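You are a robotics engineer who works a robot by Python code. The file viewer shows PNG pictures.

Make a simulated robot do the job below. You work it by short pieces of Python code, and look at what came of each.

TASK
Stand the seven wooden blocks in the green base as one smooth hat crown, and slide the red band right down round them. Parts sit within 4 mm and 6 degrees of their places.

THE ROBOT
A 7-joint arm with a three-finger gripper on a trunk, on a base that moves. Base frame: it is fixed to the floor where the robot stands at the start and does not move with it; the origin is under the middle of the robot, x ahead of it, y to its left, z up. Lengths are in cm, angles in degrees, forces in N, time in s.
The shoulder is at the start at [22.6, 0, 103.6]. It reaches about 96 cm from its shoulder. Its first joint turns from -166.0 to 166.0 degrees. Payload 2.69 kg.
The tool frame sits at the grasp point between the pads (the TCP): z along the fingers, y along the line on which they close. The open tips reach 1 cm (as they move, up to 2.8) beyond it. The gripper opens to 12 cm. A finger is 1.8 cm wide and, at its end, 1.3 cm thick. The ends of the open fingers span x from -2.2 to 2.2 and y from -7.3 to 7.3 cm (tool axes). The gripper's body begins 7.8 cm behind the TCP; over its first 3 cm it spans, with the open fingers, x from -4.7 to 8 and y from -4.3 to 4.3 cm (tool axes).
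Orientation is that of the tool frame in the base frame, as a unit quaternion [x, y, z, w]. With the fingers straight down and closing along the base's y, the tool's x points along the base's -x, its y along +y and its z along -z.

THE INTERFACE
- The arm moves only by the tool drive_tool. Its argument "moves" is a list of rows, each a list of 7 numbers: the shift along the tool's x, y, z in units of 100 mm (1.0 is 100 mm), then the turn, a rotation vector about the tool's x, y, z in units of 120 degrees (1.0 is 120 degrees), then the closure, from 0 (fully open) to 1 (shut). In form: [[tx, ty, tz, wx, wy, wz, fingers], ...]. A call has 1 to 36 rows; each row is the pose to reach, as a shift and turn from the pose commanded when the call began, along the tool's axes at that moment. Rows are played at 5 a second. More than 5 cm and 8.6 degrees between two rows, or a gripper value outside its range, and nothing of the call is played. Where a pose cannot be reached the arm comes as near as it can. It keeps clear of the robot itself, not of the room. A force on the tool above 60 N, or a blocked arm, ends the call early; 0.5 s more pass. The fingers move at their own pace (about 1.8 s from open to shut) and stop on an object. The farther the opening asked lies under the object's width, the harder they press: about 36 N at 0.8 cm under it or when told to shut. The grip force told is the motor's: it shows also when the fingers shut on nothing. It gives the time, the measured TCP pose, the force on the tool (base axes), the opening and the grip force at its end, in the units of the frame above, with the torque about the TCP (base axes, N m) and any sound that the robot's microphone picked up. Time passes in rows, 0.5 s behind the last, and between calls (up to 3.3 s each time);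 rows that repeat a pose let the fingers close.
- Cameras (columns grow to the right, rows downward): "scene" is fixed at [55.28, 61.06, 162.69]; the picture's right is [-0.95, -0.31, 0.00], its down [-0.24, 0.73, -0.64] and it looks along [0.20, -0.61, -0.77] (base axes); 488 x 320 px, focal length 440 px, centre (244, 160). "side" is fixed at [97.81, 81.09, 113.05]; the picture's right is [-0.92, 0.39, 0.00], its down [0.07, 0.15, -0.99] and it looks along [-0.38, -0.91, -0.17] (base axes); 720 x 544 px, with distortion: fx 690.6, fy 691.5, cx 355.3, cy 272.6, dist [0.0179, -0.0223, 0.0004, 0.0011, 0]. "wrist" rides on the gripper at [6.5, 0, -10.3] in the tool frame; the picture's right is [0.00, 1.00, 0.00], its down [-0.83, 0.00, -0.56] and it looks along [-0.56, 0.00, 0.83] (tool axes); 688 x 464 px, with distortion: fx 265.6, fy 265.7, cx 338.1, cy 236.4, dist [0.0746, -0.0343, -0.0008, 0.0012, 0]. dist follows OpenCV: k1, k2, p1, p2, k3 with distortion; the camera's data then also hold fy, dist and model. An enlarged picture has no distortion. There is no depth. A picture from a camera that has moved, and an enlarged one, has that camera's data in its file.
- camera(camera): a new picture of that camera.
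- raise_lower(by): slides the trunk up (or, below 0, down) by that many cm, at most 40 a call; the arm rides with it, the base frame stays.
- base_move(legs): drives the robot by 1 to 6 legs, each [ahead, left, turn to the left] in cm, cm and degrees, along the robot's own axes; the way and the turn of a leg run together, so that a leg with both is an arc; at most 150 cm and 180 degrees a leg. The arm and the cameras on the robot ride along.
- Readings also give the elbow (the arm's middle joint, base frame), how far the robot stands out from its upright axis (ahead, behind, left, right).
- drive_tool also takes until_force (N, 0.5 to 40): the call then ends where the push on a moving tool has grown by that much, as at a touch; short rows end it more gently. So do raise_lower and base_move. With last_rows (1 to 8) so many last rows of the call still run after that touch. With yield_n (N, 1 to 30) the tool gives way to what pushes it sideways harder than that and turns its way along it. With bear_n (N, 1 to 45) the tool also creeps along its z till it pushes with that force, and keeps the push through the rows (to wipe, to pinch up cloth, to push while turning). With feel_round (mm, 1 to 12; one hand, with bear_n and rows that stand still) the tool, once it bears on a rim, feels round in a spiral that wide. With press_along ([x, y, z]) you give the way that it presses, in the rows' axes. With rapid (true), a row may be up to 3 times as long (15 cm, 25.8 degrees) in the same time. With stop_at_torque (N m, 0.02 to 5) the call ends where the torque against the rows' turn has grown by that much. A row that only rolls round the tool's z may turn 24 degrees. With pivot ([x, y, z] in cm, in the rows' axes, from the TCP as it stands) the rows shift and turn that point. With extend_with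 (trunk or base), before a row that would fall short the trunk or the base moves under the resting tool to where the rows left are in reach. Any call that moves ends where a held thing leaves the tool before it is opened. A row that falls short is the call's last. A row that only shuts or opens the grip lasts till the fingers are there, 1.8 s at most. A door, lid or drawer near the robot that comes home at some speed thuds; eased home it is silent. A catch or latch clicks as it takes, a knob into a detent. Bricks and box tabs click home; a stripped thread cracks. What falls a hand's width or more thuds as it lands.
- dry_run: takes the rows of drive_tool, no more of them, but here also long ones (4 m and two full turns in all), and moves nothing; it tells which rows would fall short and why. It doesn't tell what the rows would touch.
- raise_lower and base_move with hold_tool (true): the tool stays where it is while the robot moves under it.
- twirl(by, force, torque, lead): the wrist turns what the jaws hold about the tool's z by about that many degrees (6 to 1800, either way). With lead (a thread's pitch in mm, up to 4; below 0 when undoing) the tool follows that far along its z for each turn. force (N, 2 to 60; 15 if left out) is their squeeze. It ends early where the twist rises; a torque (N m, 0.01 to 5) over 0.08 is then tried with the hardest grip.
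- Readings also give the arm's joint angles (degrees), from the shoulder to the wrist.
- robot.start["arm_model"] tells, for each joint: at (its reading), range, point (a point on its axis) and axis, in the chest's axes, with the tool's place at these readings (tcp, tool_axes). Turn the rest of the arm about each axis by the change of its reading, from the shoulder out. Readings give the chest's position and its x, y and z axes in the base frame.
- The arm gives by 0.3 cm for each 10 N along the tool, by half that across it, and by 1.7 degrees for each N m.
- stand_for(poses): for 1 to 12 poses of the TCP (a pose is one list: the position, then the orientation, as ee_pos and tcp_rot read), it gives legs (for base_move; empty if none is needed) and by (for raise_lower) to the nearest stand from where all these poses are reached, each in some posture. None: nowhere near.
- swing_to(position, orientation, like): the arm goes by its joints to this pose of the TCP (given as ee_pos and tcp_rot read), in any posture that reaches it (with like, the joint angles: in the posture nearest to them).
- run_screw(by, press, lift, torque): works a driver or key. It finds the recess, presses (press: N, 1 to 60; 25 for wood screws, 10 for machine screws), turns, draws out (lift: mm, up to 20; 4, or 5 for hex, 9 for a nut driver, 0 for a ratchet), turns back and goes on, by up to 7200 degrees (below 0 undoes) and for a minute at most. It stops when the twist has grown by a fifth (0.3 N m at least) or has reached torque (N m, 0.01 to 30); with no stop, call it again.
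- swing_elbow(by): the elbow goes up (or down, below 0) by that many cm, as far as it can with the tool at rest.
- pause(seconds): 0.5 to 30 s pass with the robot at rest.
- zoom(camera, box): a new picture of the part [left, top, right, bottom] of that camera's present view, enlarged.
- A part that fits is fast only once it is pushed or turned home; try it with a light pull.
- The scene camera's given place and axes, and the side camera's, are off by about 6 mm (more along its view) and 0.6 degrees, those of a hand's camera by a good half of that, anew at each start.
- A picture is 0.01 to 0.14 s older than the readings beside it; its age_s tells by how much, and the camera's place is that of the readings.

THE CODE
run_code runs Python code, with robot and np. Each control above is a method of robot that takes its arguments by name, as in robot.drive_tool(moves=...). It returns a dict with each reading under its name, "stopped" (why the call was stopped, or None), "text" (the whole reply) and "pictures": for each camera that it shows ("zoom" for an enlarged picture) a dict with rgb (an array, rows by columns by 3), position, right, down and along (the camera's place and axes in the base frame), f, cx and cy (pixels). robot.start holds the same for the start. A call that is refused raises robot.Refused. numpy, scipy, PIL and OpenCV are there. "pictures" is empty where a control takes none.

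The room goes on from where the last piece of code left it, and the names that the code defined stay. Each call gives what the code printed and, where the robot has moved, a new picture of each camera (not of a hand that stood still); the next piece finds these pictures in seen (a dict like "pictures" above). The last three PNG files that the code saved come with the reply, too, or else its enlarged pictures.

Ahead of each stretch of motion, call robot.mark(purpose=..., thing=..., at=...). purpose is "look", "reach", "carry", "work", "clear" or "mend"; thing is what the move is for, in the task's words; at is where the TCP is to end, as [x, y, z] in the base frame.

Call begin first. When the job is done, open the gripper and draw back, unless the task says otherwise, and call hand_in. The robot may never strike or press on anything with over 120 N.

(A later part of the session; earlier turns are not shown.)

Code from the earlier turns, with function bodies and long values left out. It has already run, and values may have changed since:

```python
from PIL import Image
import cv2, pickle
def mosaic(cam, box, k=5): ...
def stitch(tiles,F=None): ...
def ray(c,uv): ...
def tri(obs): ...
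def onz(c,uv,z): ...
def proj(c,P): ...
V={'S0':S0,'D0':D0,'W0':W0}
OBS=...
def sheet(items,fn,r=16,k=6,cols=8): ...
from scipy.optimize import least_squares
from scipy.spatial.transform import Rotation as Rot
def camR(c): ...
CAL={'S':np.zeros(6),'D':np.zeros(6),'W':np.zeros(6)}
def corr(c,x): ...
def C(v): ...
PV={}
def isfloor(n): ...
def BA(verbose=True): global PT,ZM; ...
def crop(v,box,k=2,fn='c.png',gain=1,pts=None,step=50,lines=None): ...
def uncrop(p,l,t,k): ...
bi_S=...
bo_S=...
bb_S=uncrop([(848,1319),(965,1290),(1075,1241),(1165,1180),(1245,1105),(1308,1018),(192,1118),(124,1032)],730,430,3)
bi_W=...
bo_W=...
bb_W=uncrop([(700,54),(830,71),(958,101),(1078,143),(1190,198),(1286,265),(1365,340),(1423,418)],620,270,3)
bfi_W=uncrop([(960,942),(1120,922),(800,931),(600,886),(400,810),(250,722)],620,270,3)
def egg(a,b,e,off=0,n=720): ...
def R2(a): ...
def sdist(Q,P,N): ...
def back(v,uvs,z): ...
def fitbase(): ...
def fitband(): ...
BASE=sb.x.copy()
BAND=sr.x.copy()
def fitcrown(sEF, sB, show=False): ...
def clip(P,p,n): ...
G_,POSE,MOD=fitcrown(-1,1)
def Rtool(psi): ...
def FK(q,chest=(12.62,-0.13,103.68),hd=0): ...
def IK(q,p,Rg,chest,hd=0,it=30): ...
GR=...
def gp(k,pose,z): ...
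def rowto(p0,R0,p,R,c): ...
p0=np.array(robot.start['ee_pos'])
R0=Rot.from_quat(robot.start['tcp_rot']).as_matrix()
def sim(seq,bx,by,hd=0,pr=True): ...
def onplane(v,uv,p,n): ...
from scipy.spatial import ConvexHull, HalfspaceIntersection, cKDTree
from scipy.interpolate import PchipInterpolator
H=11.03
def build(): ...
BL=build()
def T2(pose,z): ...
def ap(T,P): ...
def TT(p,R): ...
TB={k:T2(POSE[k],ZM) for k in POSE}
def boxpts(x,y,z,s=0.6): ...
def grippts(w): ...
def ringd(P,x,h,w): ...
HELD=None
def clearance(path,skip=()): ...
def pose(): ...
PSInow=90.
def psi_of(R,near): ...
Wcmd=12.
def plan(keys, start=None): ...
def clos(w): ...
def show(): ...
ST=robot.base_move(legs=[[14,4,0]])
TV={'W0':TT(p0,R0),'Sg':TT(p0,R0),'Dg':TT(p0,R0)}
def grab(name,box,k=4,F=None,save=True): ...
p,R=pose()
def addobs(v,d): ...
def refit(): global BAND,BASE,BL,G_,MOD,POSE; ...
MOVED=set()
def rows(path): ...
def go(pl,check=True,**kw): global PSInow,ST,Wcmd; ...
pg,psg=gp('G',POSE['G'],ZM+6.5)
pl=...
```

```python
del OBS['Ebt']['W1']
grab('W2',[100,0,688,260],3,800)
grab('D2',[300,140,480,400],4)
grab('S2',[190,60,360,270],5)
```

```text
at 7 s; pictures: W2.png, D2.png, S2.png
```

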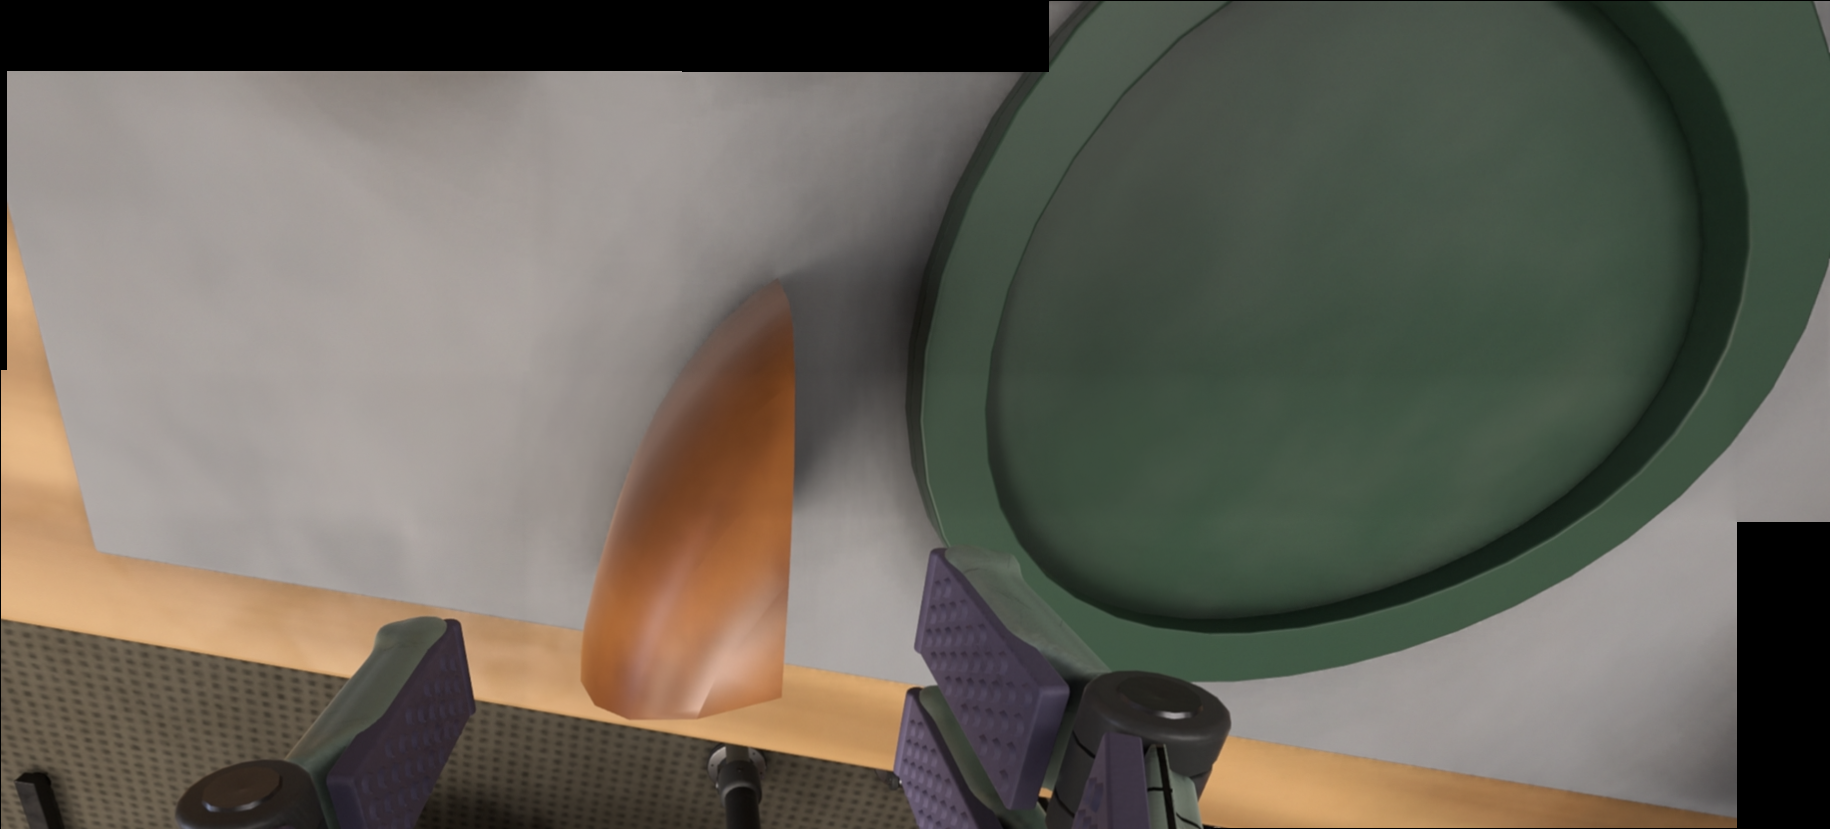

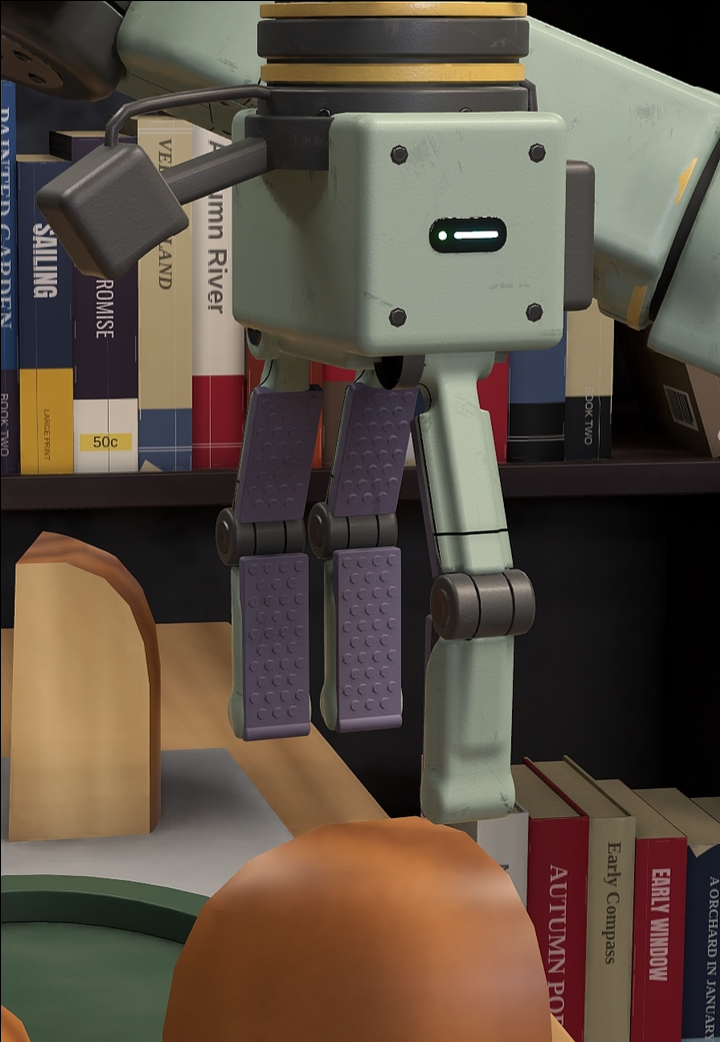

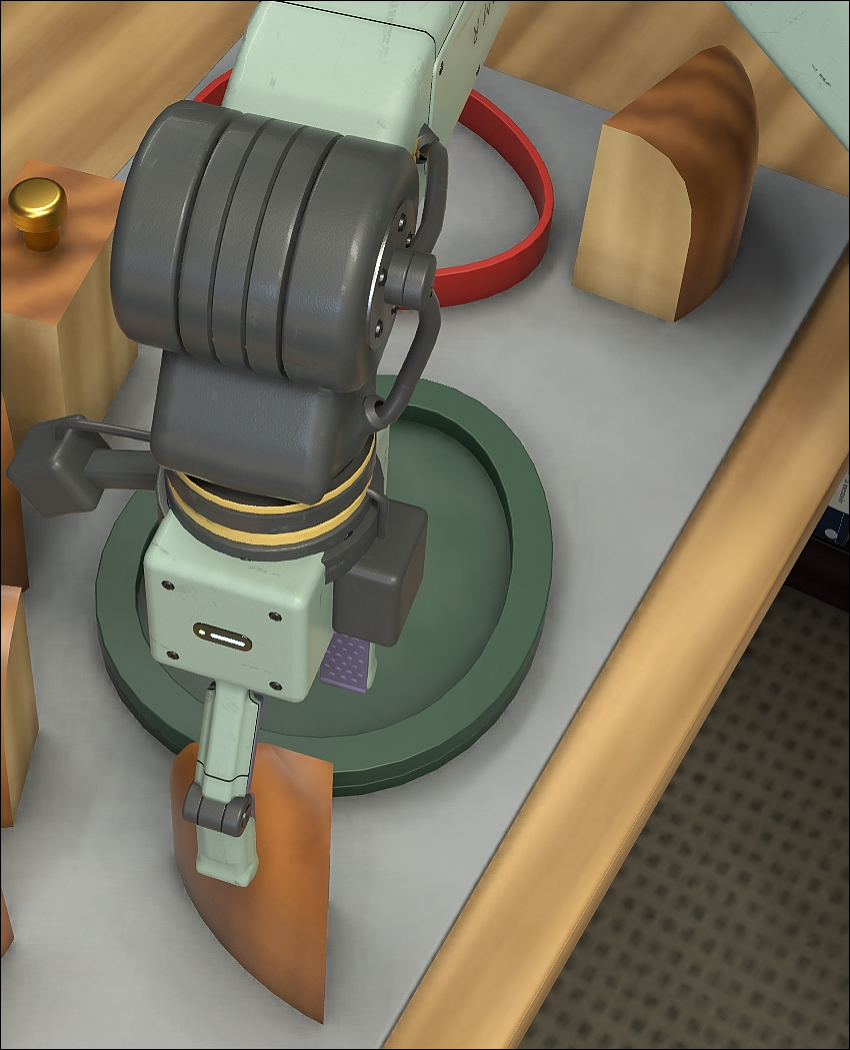

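```python
addobs('W2',{'Gtc':(782,697),'mat_nl':(96,550)});addobs('W0',{'mat_nl':(1678,377)})
RIM=[('S0',bi_S,'i'),('S0',bo_S,'o'),('S0',bb_S,'b'),('W0',bi_W,'i'),('W0',bo_W,'o'),('W0',bb_W,'b'),('W0',bfi_W,'f'),
('W1',np.array([(118,228),(125,198),(145,168),(180,141),(225,121),(280,108),(340,105),(405,112),(470,130),(535,162),(590,205),(640,265),(668,345),(660,400),(625,445),(565,467),(510,469),(130,272),(160,312),(205,353),(255,386)])+.5,'i'),
('W1',np.array([(62,205),(72,162),(115,115),(190,75),(72,255),(105,305),(160,360),(230,408),(520,499),(600,491),(665,458),(705,405),(340,56),(450,72),(550,115),(640,190)])+.5,'o'),
('W2',np.array([(1180,37),(1123,93),(1075,157),(1036,225),(1008,290),(991,350),(986,408),(989,458),(1000,505),(1022,545),(1055,582),(1098,610),(1150,627),(1210,633),(1275,631),(1345,619),(1415,600),(1487,571),(1555,535),(1620,489),(1672,435),(1712,374),(1737,310),(1749,245),(1745,188),(1727,127),(1695,72),(1655,25)])+.5,'i'),
('W2',np.array([(1275,677),(1350,664),(1425,642),(1500,612),(1570,575),(1630,537),(1685,495),(1730,447),(1772,390),(1805,330),(921,420),(925,350),(942,277),(970,200),(1010,125)])+.5,'o')]
SCR=[('Dg',(578,85),(-1,1,0)),('Dg',(654,83),(1,1,0)),('Dg',(574,187),(-1,1,1)),('Dg',(648,183),(1,1,1)),('Sg',(344,81),(-1,1,0)),('Sg',(423,100),(1,1,0)),('Sg',(320,123),(-1,1,1)),('Sg',(393,141),(1,1,1)),
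('D2',(399,154),(1,-1,0)),('D2',(537,152),(-1,-1,0)),('D2',(398,317),(1,-1,1)),('D2',(534,312),(-1,-1,1)),('S2',(167,585),(1,-1,0)),('S2',(275,616),(-1,-1,0)),('S2',(173,655),(1,-1,1)),('S2',(276,686),(-1,-1,1))]
TOOLPT=[('Dg',(370,460),(-.85,-6.05,1.0)),('Dg',(405,460),(.85,-6.05,1.0))]
def backc(c,uv,z):
    d=c['along']+np.outer((uv[:,0]-c['cx'])/c['f'],c['right'])+np.outer((uv[:,1]-c['cy'])/c['f'],c['down']);return c['position']+d*((z-c['position'][2])/d[:,2])[:,None]
def BA2():
    global PT,ZM,BASE,SCRP
    names=[n for n in OBS if len(OBS[n])>1 or isfloor(n)]
    used=sorted(set([v for n in names for v in OBS[n]]+[r[0] for r in RIM]+[r[0] for r in SCR]));wv=[v for v in used if v[0]=='W']
    P0=[PT[n] if n in PT else (tri([(C(v),uv) for v,uv in OBS[n].items()])[0] if len(OBS[n])>1 else onz(C(list(OBS[n])[0]),list(OBS[n].values())[0],ZM)) for n in names]
    x0=np.r_[CAL['S'],CAL['D'],CAL['W'],ZM,BASE,1.67,4.2,-12.6,-9.1,np.zeros(6*len(wv)),np.ravel(P0)];o=32+6*len(wv)
    def res(x,lab=None):
        cal={'S':x[:6],'D':x[6:12],'W':x[12:18]};zm=x[18];P=dict(zip(names,x[o:].reshape(-1,3)));B=x[19:28];sc=x[28:32]
        pv=dict(zip(wv,x[32:o].reshape(-1,6)));cs={v:corr(V[v],cal[v[0]]+pv.get(v,0)) for v in used}
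        r=[cal['S']/[.4,.4,.7,.4,.4,.4],cal['D']/[.4,.4,.7,.4,.4,.4],cal['W']/[.22,.22,.35,.22,.22,.22]]
        for v in wv: r.append(pv[v]/[.03,.03,.03,.08,.08,.08])
        for n in names:
            for v,uv in OBS[n].items():
                e=proj(cs[v],P[n])-np.array(uv)-0.5;r.append(e)
                if lab is not None and np.linalg.norm(e)>2: print(n,v,e)
            if isfloor(n): r.append([(P[n][2]-zm)/0.02])
        E,N=egg(*B[3:6]);kd=cKDTree(E)
        for v,uv,t in RIM:
            L=(backc(cs[v],uv,zm+{'i':B[7],'o':B[7],'b':0,'f':B[8]}[t])[:,:2]-B[:2])@R2(B[2]);i=kd.query(L)[1];e=((L-E[i])*N[i]).sum(1)-(B[6] if t in 'ob' else 0);r.append(e/0.06)
            if lab is not None: print(v,t,e.mean().round(3),e.std().round(3),end='; ')
        for v,uv,(a,b,c) in SCR:
            e=proj(cs[v],ap(TV[v],[a*sc[0],b*sc[1],sc[2+c]]))-np.array(uv)-.5;r.append(e/2.5)
            if lab is not None: print(v,e.round(1),end='; ')
        for v,uv,p in TOOLPT:
            e=proj(cs[v],ap(TV[v],p))-np.array(uv)-.5;r.append(e/4)
            if lab is not None: print('tp',v,e.round(1),end='; ')
        return np.concatenate(r)
    s=least_squares(res,x0,loss='soft_l1',f_scale=2,max_nfev=25)
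    x=s.x;CAL.update({'S':x[:6],'D':x[6:12],'W':x[12:18]});ZM=x[18];BASE=x[19:28].copy();SCRP=x[28:32];PT=dict(zip(names,x[o:].reshape(-1,3)));PV.update(dict(zip(wv,x[32:o].reshape(-1,6))))
    res(x,[]);sd=np.sqrt(np.diag(np.linalg.pinv(s.jac.T@s.jac)))
    print('\n',CAL,'\nZM',ZM,'BASE',BASE,'sd',sd[18:22],SCRP,'\n',PV)
def refit():
    global BAND,G_,POSE,MOD,BL
    BAND=fitband().x.copy();G_,POSE,MOD=fitcrown(-1,1);BL=build()
    for k in POSE:
        if k not in MOVED: TB[k]=T2(POSE[k],ZM)
    print(POSE)
BA2();refit();print(gp('G',POSE['G'],ZM+6.5))
```

```text
Bbo1 W1 [-0.907  2.107]
mat_nl W0 [0.398 2.542]
S0 i 0.009 0.016; S0 o -0.005 0.016; S0 b 0.001 0.007; W0 i -0.01 0.026; W0 o 0.001 0.013; W0 b 0.011 0.008; W0 f 0.0 0.037; W1 i -0.007 0.113; W1 o -0.008 0.057; W2 i -0.01 0.045; W2 o 0.014 0.043; Dg [ 3.2 -5.7]; Dg [-0.4  1.4]; Dg [-0.6 -1.5]; Dg [-2.7  5.5]; Sg [ 0.6 -1.2]; Sg [ 0.2 -0.8]; Sg [ 0.5 -1.6]; Sg [ 1.6 -0.8]; D2 [0.7 0.8]; D2 [1.2 0.8]; D2 [ 0.2 -0.5]; D2 [ 1.4 -0.4]; S2 [1.2 0.6]; S2 [1.  1.1]; S2 [0.  0.3]; S2 [0.4 0.2]; tp Dg [0.5 0.1]; tp Dg [-2.  -0.8]; 
 {'S': array([ 0.248,  0.361, -0.838, -0.729,  0.016,  0.47 ]), 'D': array([ 0.266,  0.078,  0.455, -0.105, -0.21 , -0.109]), 'W': array([ 0.188, -0.013, -0.323, -0.183,  0.233,  0.104])} 
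ZM 82.72213529655974 BASE [  70.929    3.258 -101.978    9.91     7.987    0.151    1.792    1.934    0.799] sd [0.119 0.059 0.065 0.224] [  1.707   4.27  -12.777  -9.193] 
 {'W0': array([-0.019,  0.02 , -0.   , -0.067, -0.043,  0.069]), 'W1': array([ 0.02 , -0.044, -0.005,  0.067,  0.036,  0.013]), 'W2': array([ 0.003,  0.017,  0.003, -0.023,  0.034, -0.069])}
[ 76.994 -21.875 166.812   9.914   8.002   0.149   0.462   2.294] 0.026631036212715578 0.07420947057506161
-1 1 cost 0.0473 [ 9.668  7.785  2.336  2.756  4.136  4.753 -0.188 -1.584 14.124  2.281 17.108]
{'A': array([ 65.936, -21.687,  62.41 ]), 'B': array([ 91.26 ,   1.734, 124.627]), 'C': array([ 83.929,  10.933, -80.982]), 'E': array([90.746, 27.654, 74.048]), 'F': array([  87.374,   25.951, -157.249]), 'G': array([64.151, 16.725, -2.14 ]), 'K': array([ 86.877,  -3.394, -91.826])}
(array([67.83 , 21.461, 89.222]), np.float64(-92.1397029209036))
at 7 s; pictures: none, as the robot has not moved
```

```python
def yout(x): a,b=G_[:2];return b*np.sqrt(1-(x/a)**2)*(1-.15*x/a)
WID={}
for k in 'GAEF':
    x=GR[k][0][0];yo=max(yout(np.linspace(x-.87,x+.87,20)));yi=G_[2]+(G_[3]-G_[2])*3.8/H;s=np.sign(GR[k][0][1]);GR[k]=((x,s*(yo+yi)/2),GR[k][1]);WID[k]=yo-yi
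print(GR,WID)
pg,psg=gp('G',POSE['G'],ZM+6.5)
pl=plan([(3,pg[0],pg[1],None,psg,7.8),(7,*pg,psg,6.3),(8,*pg,psg,5.8),(11,*pg,psg,WID['G']-.65),(12,*pg,psg,WID['G']-.65)])
print(clearance(pl[0][:8]))
go(pl)
```

```text
{'G': ((3.5, np.float64(4.83346378956492)), -90), 'A': ((-2.2, np.float64(5.175733134596175)), -90), 'E': ((-3.4, np.float64(-5.144942573469801)), 90), 'F': ((1.9, np.float64(-5.049111971412863)), 90), 'B': ((6.96, 0), 0), 'C': ((-7.15, 0), 180), 'K': ((-0.185, 0), 90)} {'G': np.float64(4.704966409711001), 'A': np.float64(5.389505099773511), 'E': np.float64(5.327923977520763), 'F': np.float64(5.136262773406888)}
rows 12 max step 1.86 0.02
{('grip', 'G'): (0.51, 8), ('grip', 'rim'): (1.95, 7)}
every row is in reach
stopped None pos [67.91 21.43 89.13] psi -92.06 tilt [0.002 0.115] w 4.7 gf 23.6 F [-0.9, -0.7, 1.0] Tq [0.0, -0.01, 0.0] 
 q [38.2, 105.9, -81.2, 129.8, -72.1, 86.3, 94.2] elb [65.73, -14.86, 114.12] {"joints allow a turn about the tool's z of": [80.0, -270.0]}
at 11 s; pictures: scene, wrist, side
```

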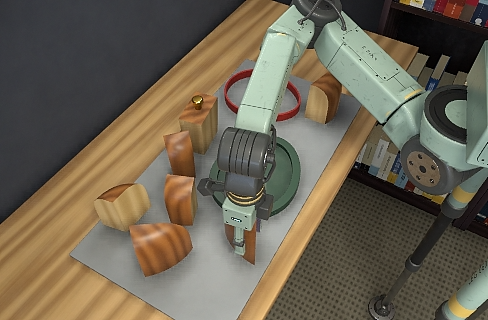

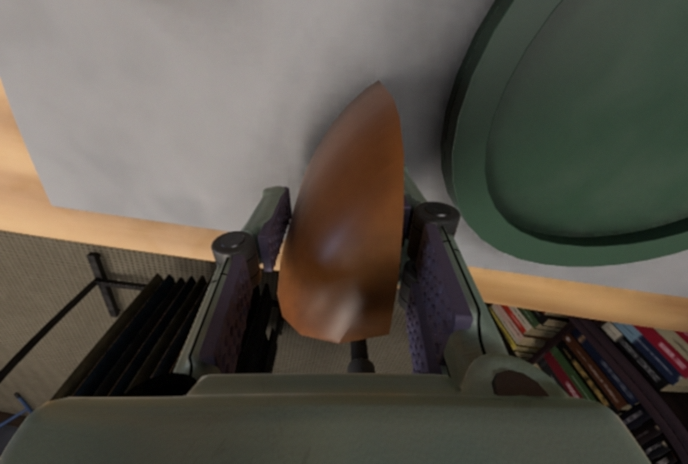

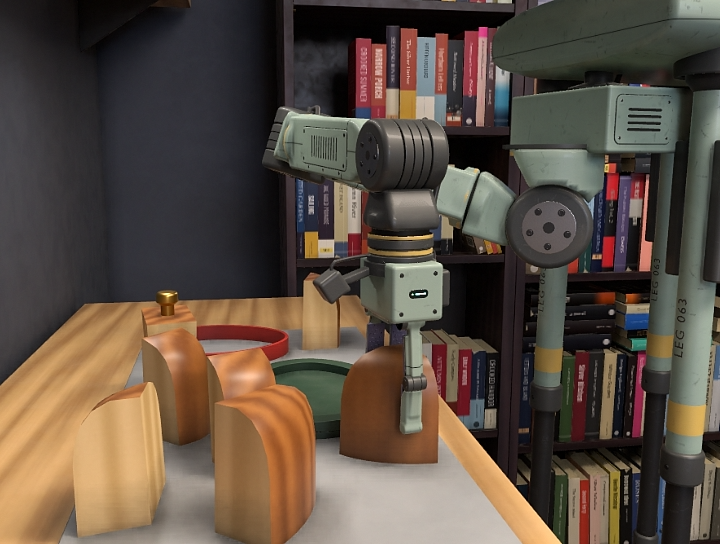

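```python
def hold(k):
    global HELD
    HELD=[k,np.linalg.inv(TT(*pose()))@TB[k],ST['gripper_width']];MOVED.add(k)
def TG(): return T2(BASE[:3],ZM+BASE[8])
def goal(off,near):
    T=TG()@TT(off,np.eye(3))@np.linalg.inv(HELD[1]);return (*T[:3,3],psi_of(T[:3,:3],near))
hold('G')
p,R=pose();g=goal([-.4,-.5,2.0],-192);print(g)
pl=plan([(2,p[0],p[1],p[2]+1.6,-92.1,None),(5,None,None,p[2]+3.6,-104,None),(10,69.5,10,p[2]+4.2,None,None),(17,None,None,None,g[3]+8,None),(20,*g,Wcmd)])
print(clearance(pl[0]))
robot.mark(purpose='carry',thing='short side block (front, far side)',at=list(goal([0,0,0],-192)[:3]))
go(pl)
def rimloops(x=None,z0=None,h=None):
    x=BASE if x is None else x;T=T2(x[:3],ZM);o=[]
    for off,z in((0,x[7]),(x[6],x[7])):
        E=egg(*x[3:6],off=off,n=96)[0];E=np.vstack([E,E[:1]]);o.append(ap(T,np.c_[E,np.full(len(E),z)]))
    return o
def look(tag,ks,cams='WSD',extra=[],draw=True,rim=True):
    Ts={k:(TT(*pose())@HELD[1] if HELD and HELD[0]==k else TB[k]) for k in ks}
    P=np.vstack([ap(Ts[k],BL[k]['v']) for k in ks])
    for cc in cams:
        cam={'S':'scene','D':'side','W':'wrist'}[cc];c=corr(robot.camera(camera=cam)['pictures'][cam],CAL[cc]);h,w=c['rgb'].shape[:2]
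        uv=proj(c,P);m={'W':110,'S':28,'D':30}[cc];k={'W':2.5,'S':6,'D':5}[cc]
        lo=np.maximum(uv.min(0)-m,0);hi=np.minimum(uv.max(0)+m,[w,h]);mid=(lo+hi)/2;half=np.maximum((hi-lo)/2,[w/k/2,h/k/2]);mid=np.clip(mid,half,[w,h]-half)
        v=cc+tag;grab(v,[*(mid-half),*(mid+half)],k,660 if cc=='W' else None,False)
        im=(V[v]['rgb']*(1.5 if cc=='W' else 1.2)).clip(0,255).astype(np.uint8)
        if draw:
            for L in [ap(Ts[k],l) for k in ks for l in BL[k]['loops']]+(rimloops() if rim else [])+extra:
                Q=np.vstack([np.linspace(a,b,int(np.linalg.norm(a-b)/.3)+2)[:-1] for a,b in zip(L[:-1],L[1:])]);Q=Q[(Q-C(v)['position'])@C(v)['along']>1]
                for q in proj(C(v),Q)-.5: cv2.circle(im,(int(q[0]*16),int(q[1]*16)),12,(0,255,255),-1,cv2.LINE_AA,4)
        Image.fromarray(im).save(v+'.png')
look('3','G')
```

```text
(np.float64(74.51635552205809), np.float64(-0.7552731929774348), np.float64(91.92883897913876), np.float64(-191.9003419851786))
rows 20 max step 1.91 7.94
{('held', 'rim'): (0.86, 20)}
every row is in reach
stopped None pos [74.37 -0.71 91.98] psi -191.93 tilt [-0.017 -0.161] w 4.7 gf 23.0 F [0.2, -0.1, -1.0] Tq [-0.01, -0.02, 0.01] 
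 q [72.9, 109.8, -80.1, 124.4, -68.3, 86.8, 154.4] elb [50.07, -27.35, 116.88] {"joints allow a turn about the tool's z of": [20.0, -330.0]}
at 16 s; pictures: scene, wrist, side, W3.png, S3.png, D3.png
```

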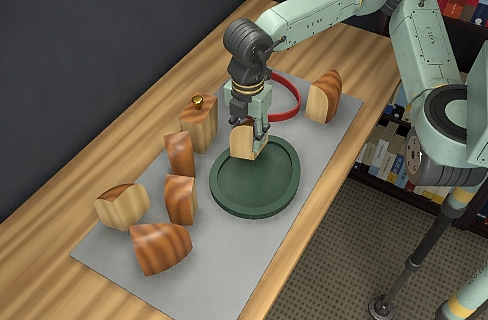

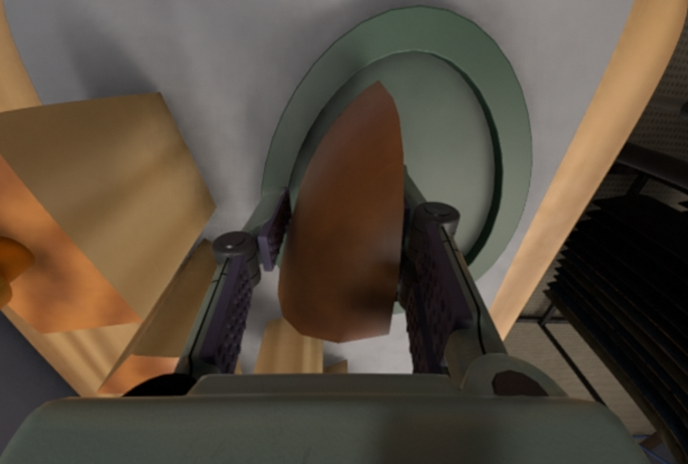

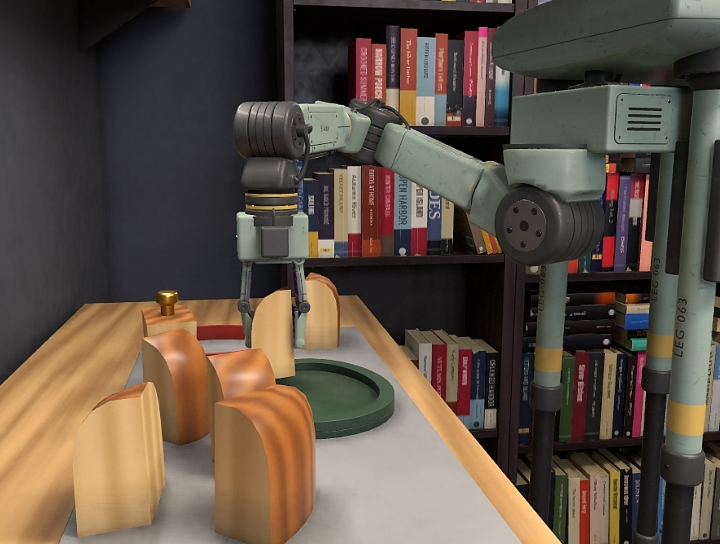

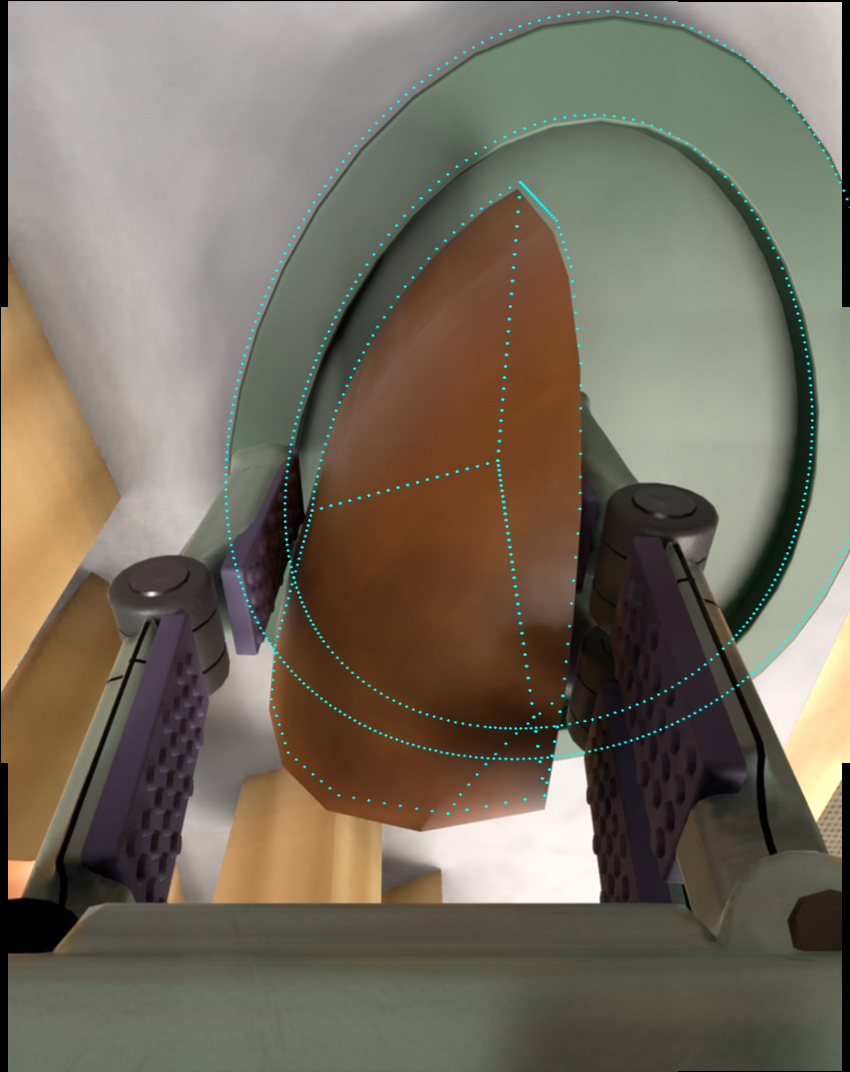

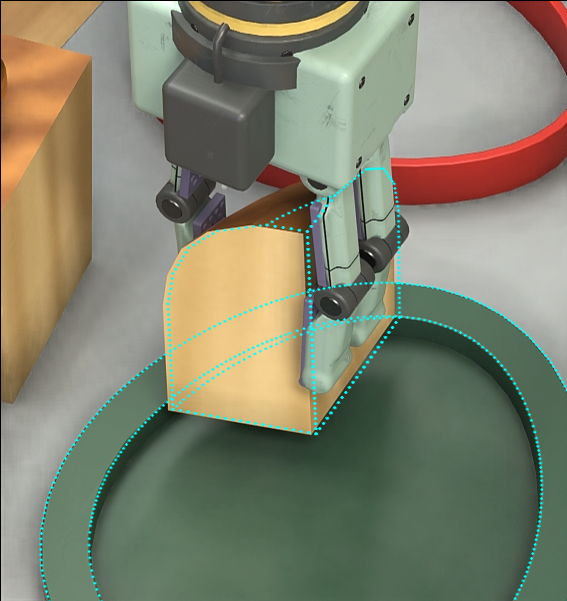

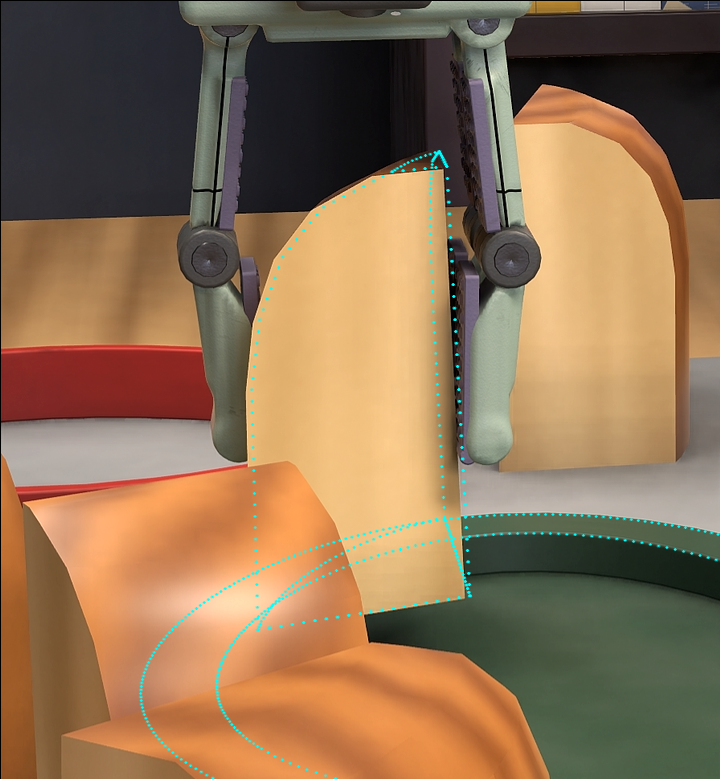

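```python
def mp(n): return np.r_[MOD[n],H if n[1]=='t' else 0]
def rel(k,T=None):
    T=TB[k] if T is None else T;D=np.linalg.inv(TG())@T;c=np.r_[GR[k][0],0]
    return (ap(D,c)-c).round(2),np.degrees(Rot.from_matrix(D[:3,:3]).as_rotvec()).round(2)
def fitpose(k,obs,flat=False):
    held=HELD and HELD[0]==k;T0=TT(*pose())@HELD[1] if held else TB[k];c=np.r_[GR[k][0],0 if flat else 5]
    if flat: T0=T2([*T0[:2,3],np.degrees(np.arctan2(T0[1,0],T0[0,0]))],ZM+BASE[8])
    def Tx(x): R=Rot.from_rotvec(np.radians(x[3:])).as_matrix();return T0@TT(x[:3]+c-R@c,R)
    def r(x): return np.concatenate([(proj(C(v),ap(Tx(x),mp(k+n)))-np.array(uv)-.5)/(5 if v[0]=='W' else 1) for v,o in obs.items() for n,uv in o.items()]+[x/([.5,.5,.01,.05,.05,3] if flat else [.3,.3,.15,1,1,1.5])])
    s=least_squares(r,np.zeros(6));T=Tx(s.x);print(k,'delta',s.x,'res',s.fun[:-6].round(1),'rel',rel(k,T))
    if held: HELD[1]=np.linalg.inv(TT(*pose()))@T
    else: TB[k]=T
fitpose('G',{'S3':{'bc':(311,434),'bo':(168,410),'tc':(303,234)},'D3':{'bc':(465,598),'tc':(443,169)},'W3':{'bt':(517,189)}})
def goal(off,near):
    # upright tool; puts the foot of the block at its place + off
    k=HELD[0];T=TG()@TT(off,np.eye(3));ps=psi_of((T@np.linalg.inv(HELD[1]))[:3,:3],near);c=np.r_[GR[k][0],0]
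    return tuple(float(x) for x in (*(ap(T,c)-Rtool(ps)@ap(HELD[1],c)),ps))
g1=goal([-.05,-.05,.9],-192);g2=goal([.08,.10,.25],-192);g3=goal([.08,.10,-.3],-192)
pl=plan([(3,*g1,None),(5,*g2,None),(9,*g3,Wcmd)]);print(clearance(pl[0]))
go(pl,until_force=4)
print(rel('G',TT(*pose())@HELD[1]))
```

```text
G delta [-0.128  0.106 -0.02   0.19  -0.272 -0.069] res [ 0.4  0.5 -0.  -0.3 -0.6 -0.4 -0.   0.4  0.4 -0.3 -0.5 -0.5] rel (array([-0.5 , -0.54,  2.03]), array([ 0.09, -0.44, -0.1 ]))
rows 9 max step 0.55 0.05
{('held', 'rim'): (0.07, 9), ('grip', 'rim'): (2.25, 9)}
every row is in reach
stopped stopped in row 9: the force on the tool changed by as much as was asked; the commanded pose now lies on the row's line, as far along as the tool got pos [74.73 -1.42 90.09] psi -191.93 tilt [0.089 0.072] w 4.7 gf 23.3 F [-0.9, 0.0, 0.7] Tq [0.03, -0.03, -0.05] 
 q [73.0, 108.4, -83.0, 124.5, -70.9, 85.2, 153.7] elb [50.15, -27.49, 115.48] {"joints allow a turn about the tool's z of": [20.0, -330.0], 'stopped in row 9': "the force on the tool changed by as much as was asked; the commanded pose now lies on the row's line, as far along as the tool got"}
(array([ 0.09, -0.03,  0.14]), array([ 0.15, -0.19, -0.1 ]))
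at 18 s; pictures: scene, wrist, side
```

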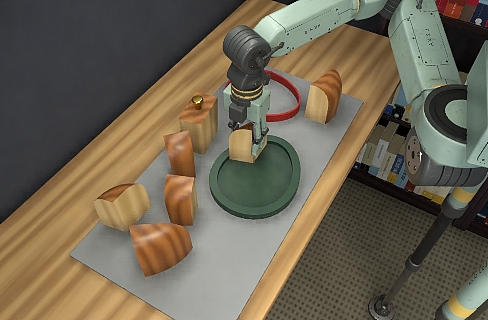

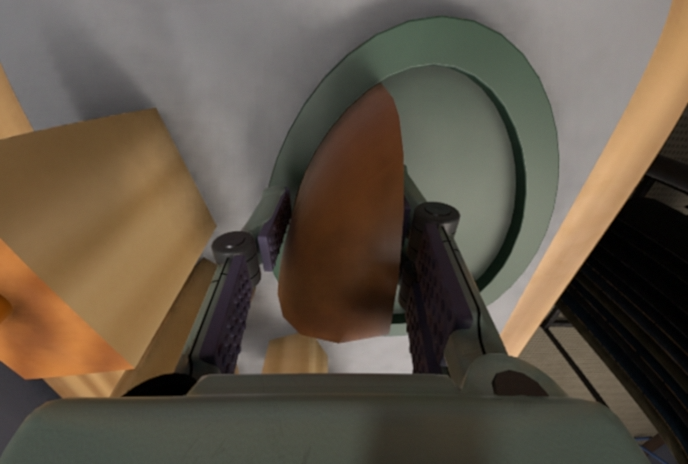

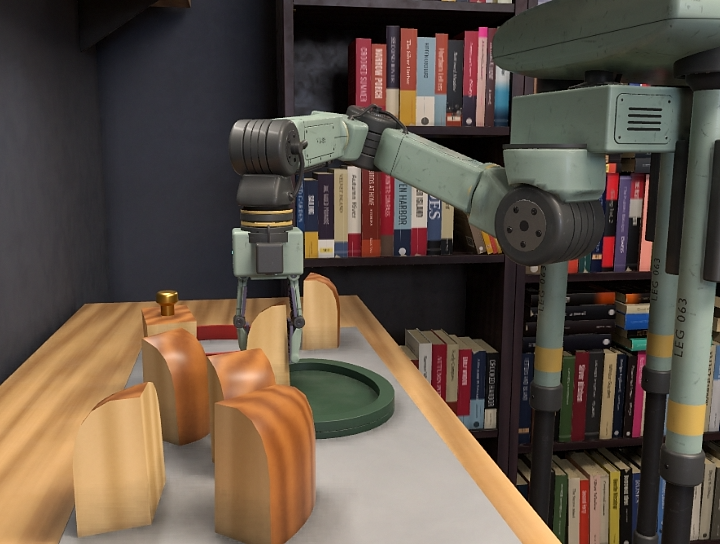

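```python
def release(dw=1.6,zt=None,drift=(0,0),dpsi=0,n=9):
    global HELD,Wcmd
    k=HELD[0];T=TT(*pose())@HELD[1];c=np.r_[GR[k][0],0];th=np.degrees(np.arctan2(T[1,0],T[0,0]));TB[k]=T2([*(ap(T,c)[:2]-R2(th)@c[:2]),th],ZM+BASE[8])
    HELD=None;p,R=pose();ps=psi_of(R,PSInow);w=ST['gripper_width'];zt=zt or ZM+BASE[8]+H+4
    pl=plan([(1,*p,ps,w+.4),(3,*p,ps,w+dw),(n-2,p[0],p[1],zt-1.8,ps,None),(n,p[0]+drift[0],p[1]+drift[1],zt,ps+dpsi,w+dw+.4)]);print(clearance(pl[0]));return pl
pl=release(drift=(-.3,-1.2),dpsi=3)
robot.mark(purpose='clear',thing='short side block (front, far side)',at=list(pl[0][-1][0]))
go(pl)
look('4','GA','SD')
```

```text
rows 9 max step 2.22 1.5
{('grip', 'G'): (0.15, 1)}
every row is in reach
stopped None pos [74.61 -2.62 98.61] psi -188.92 tilt [-0.087 -0.074] w 6.6 gf 0.0 F [0.3, -0.8, -0.7] Tq [-0.03, 0.03, 0.0] 
 q [75.5, 112.9, -72.9, 118.7, -61.8, 93.0, 146.3] elb [47.86, -26.92, 118.95] {"joints allow a turn about the tool's z of": [20.0, -320.0]}
at 20 s; pictures: scene, wrist, side, S4.png, D4.png
```

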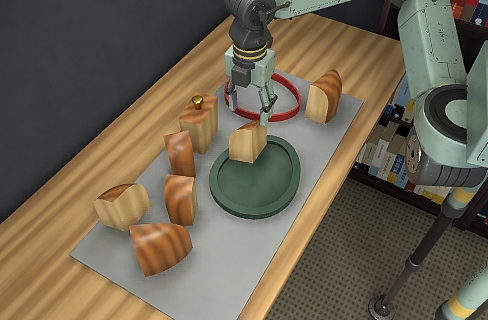

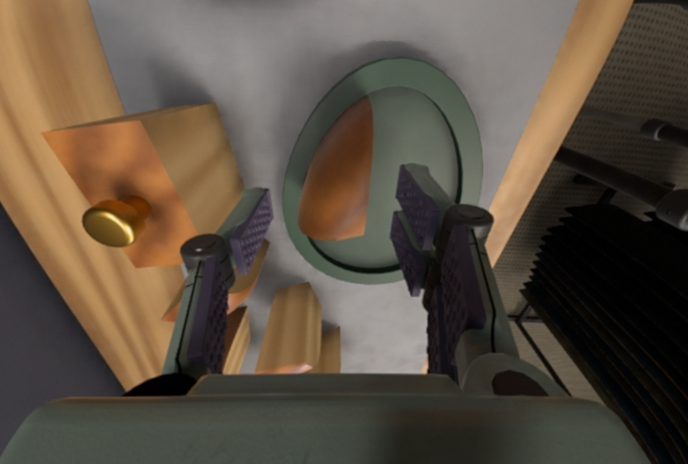

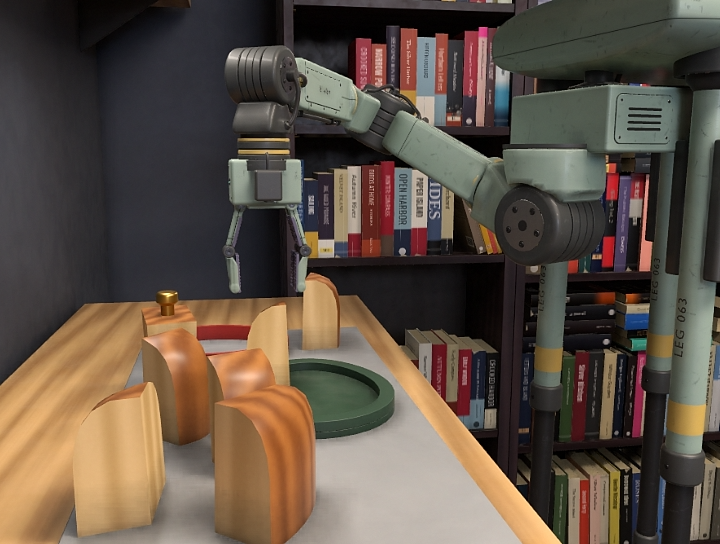

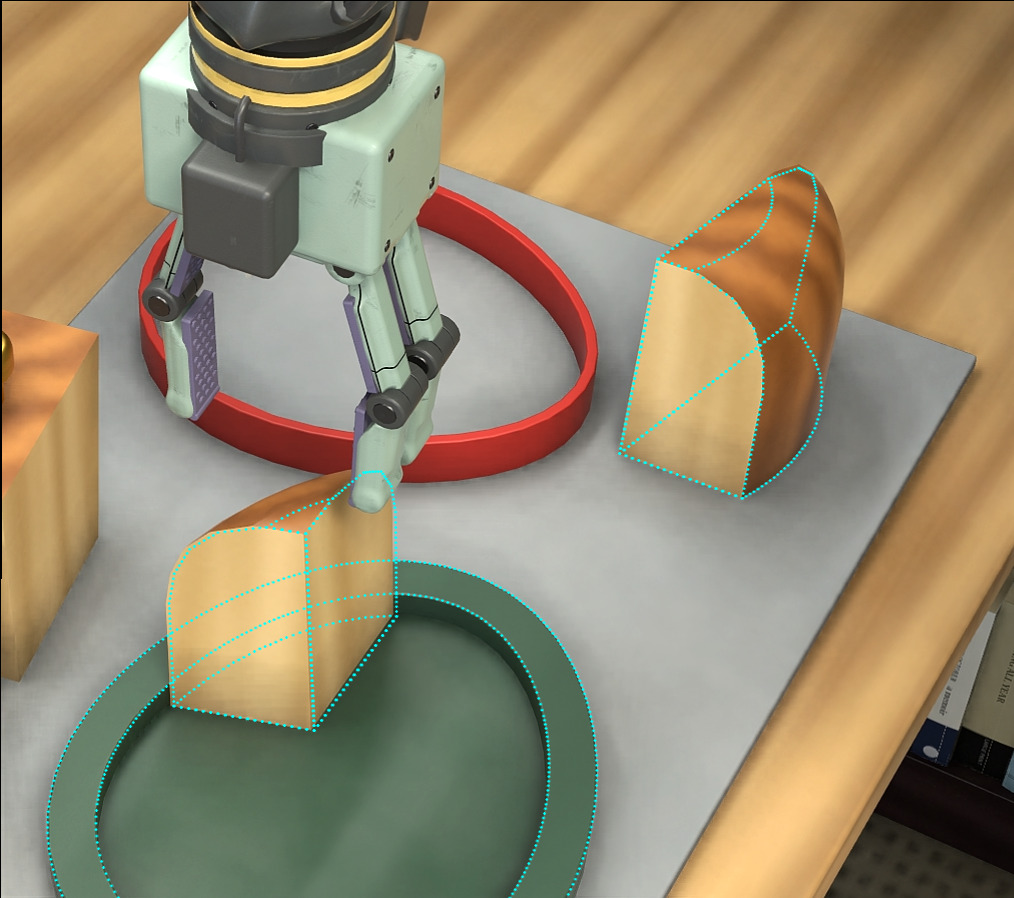

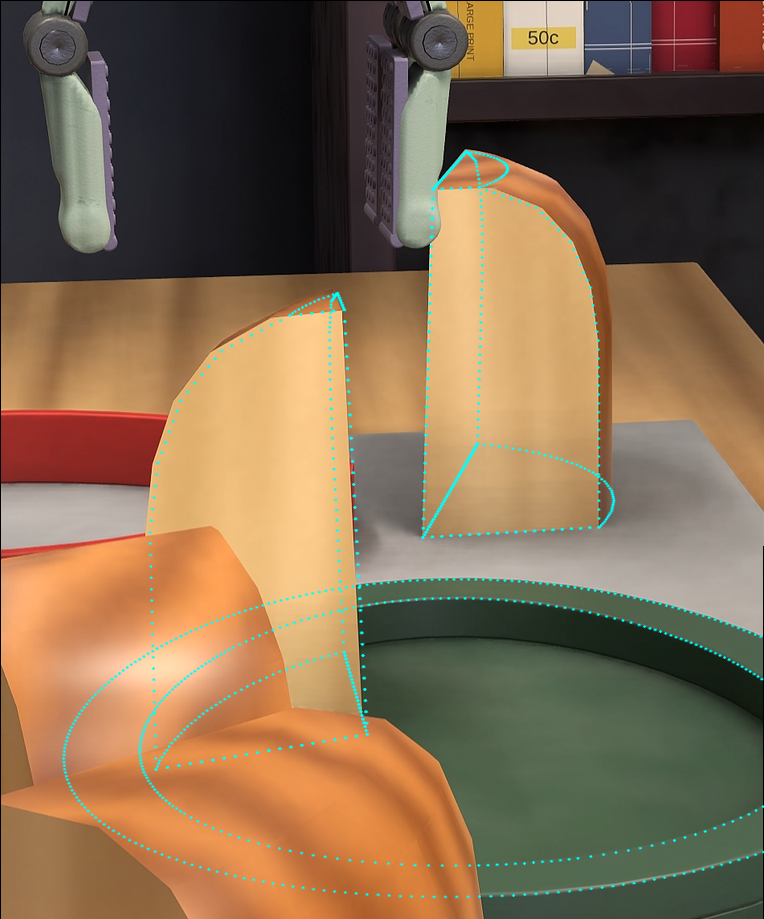

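```python
fitpose('G',{'S4':{'bc':(312,730),'bo':(170,706),'tc':(304,534)},'D4':{'tc':(342,310)}},True)
def reach(k,psi,nt,zs=99.5,wo=2.6,zg=6.5,sq=.65,mid=[]):
    pg,ps=gp(k,POSE[k],ZM+zg);ps+=360*round((psi-ps)/360);p,R=pose();p1=psi_of(R,PSInow);d=(ps-p1)/(nt-1.4);w=WID[k]
    keys=[(2,None,None,None,p1+1.3*d,None),(nt//2,None,None,zs,None,None),(nt-2,None,None,None,ps-1.3*d,w+wo),(nt-1,None,None,ZM+H+3.8,None,None),(nt,pg[0],pg[1],None,ps,w+wo),(nt+5,*pg,ps,w+1.2),(nt+8,*pg,ps,w-sq),(nt+9,*pg,ps,w-sq)]
    pl=plan(sorted(keys+mid,key=lambda k:k[0]));print(clearance(pl[0][:nt+5]));return pl
pl=reach('A',-27,22)
robot.mark(purpose='reach',thing='long side block (back, far side)',at=list(pl[0][-1][0]))
go(pl)
```

```text
G delta [-0.059  0.062 -0.     0.015  0.     0.295] res [-0.1  0.4  1.1  0.3 -0.7 -0.4 -0.2 -0.1] rel (array([ 0.03,  0.03, -0.  ]), array([0.01, 0.  , 0.2 ]))
rows 31 max step 1.95 8.82
{('grip', 'G'): (1.51, 1), ('grip', 'A'): (0.59, 27), ('grip', 'band'): (1.62, 27)}
every row is in reach
Traceback (most recent call last):
  File "code26", line 9, in <module>
    go(pl)
    ~~^^^^
  File "code19", line 28, in go
    ST=robot.drive_tool(moves=m,**kw);PSInow=ps;Wcmd=path[-1][2];show()
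Refused: row 10 steps farther than a row can; nothing moved
at 20 s; pictures: scene, wrist, side
```

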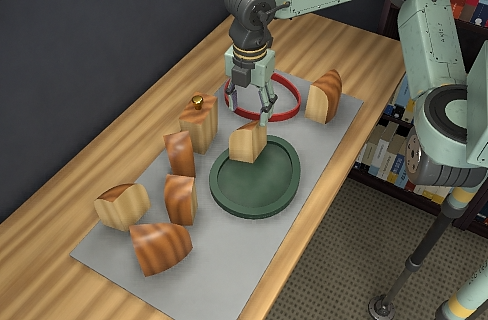

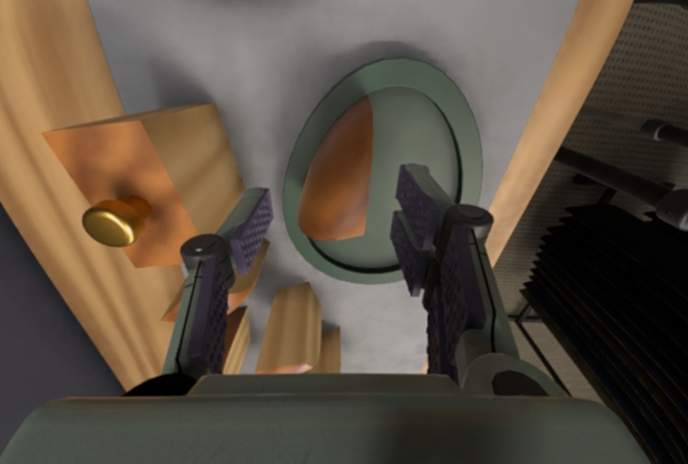

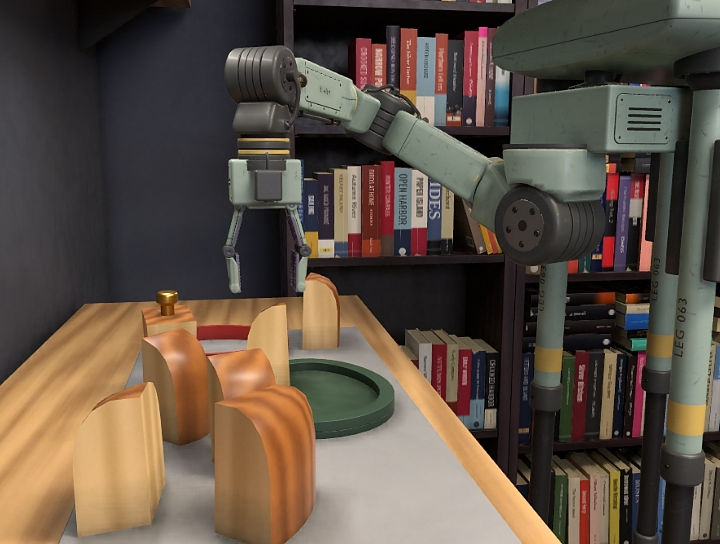

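```python
pl=reach('A',-27,24)
go(pl)
```

```text
rows 33 max step 1.96 8.04
{('grip', 'G'): (1.51, 1), ('grip', 'A'): (0.59, 29), ('grip', 'band'): (1.62, 29)}
every row is in reach
stopped None pos [ 60.23 -21.22  89.27] psi -27.48 tilt [0.255 0.021] w 5.42 gf 27.8 F [-0.8, 0.4, 0.5] Tq [0.0, -0.02, 0.01] 
 q [113.8, 96.8, -76.9, 132.0, -76.1, 94.8, -43.1] elb [25.27, -30.39, 108.88] {"joints allow a turn about the tool's z of": [110.0, -130.0]}
at 28 s; pictures: scene, wrist, side
```

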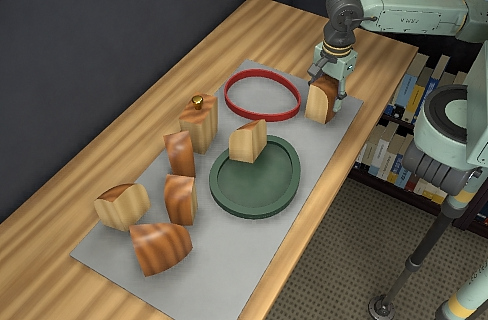

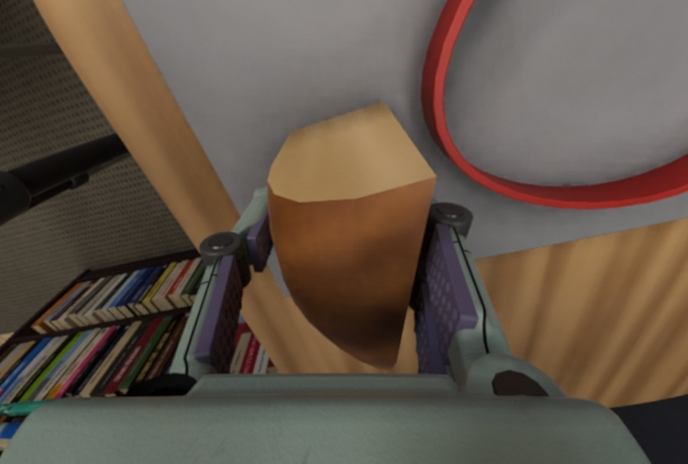

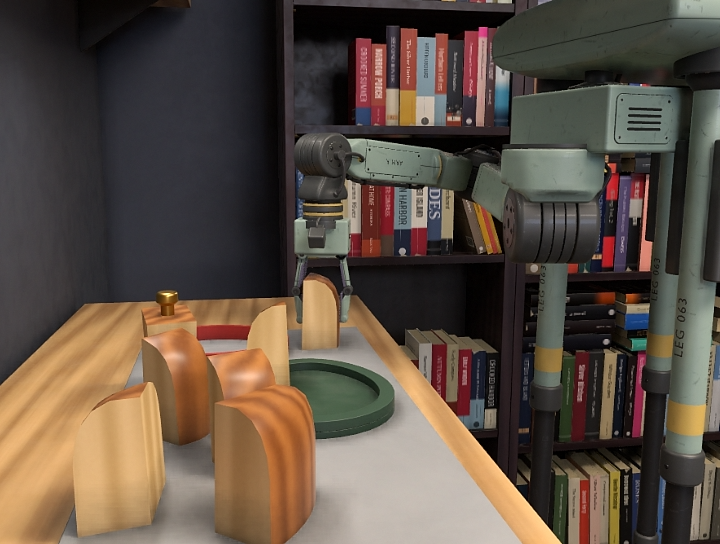

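```python
hold('A')
grab('W5',[240,0,688,260],2.5,660)
p,R=pose();g=goal([-.7,-1.0,2.2],-192);print(g)
pl=plan([(2,p[0],p[1],p[2]+1.6,-29,None),(4,None,None,None,-42,None),(5,None,None,p[2]+3.7,None,None),(12,63.6,-7,p[2]+4.2,None,None),(19,68,4,p[2]+4,None,None),(24,None,5.3,None,g[3]+8,None),(27,*g,Wcmd)])
print(clearance(pl[0]))
```

```text
(75.6898191608068, 5.225934103656734, 92.26921339568362, -191.87090928991324)
rows 27 max step 2.04 8.31
{('grip', 'band'): (2.18, 1), ('held', 'band'): (1.28, 5), ('held', 'rim'): (1.07, 27), ('held', 'G'): (0.92, 25), ('grip', 'G'): (2.21, 27)}
at 28 s; pictures: W5.png
```

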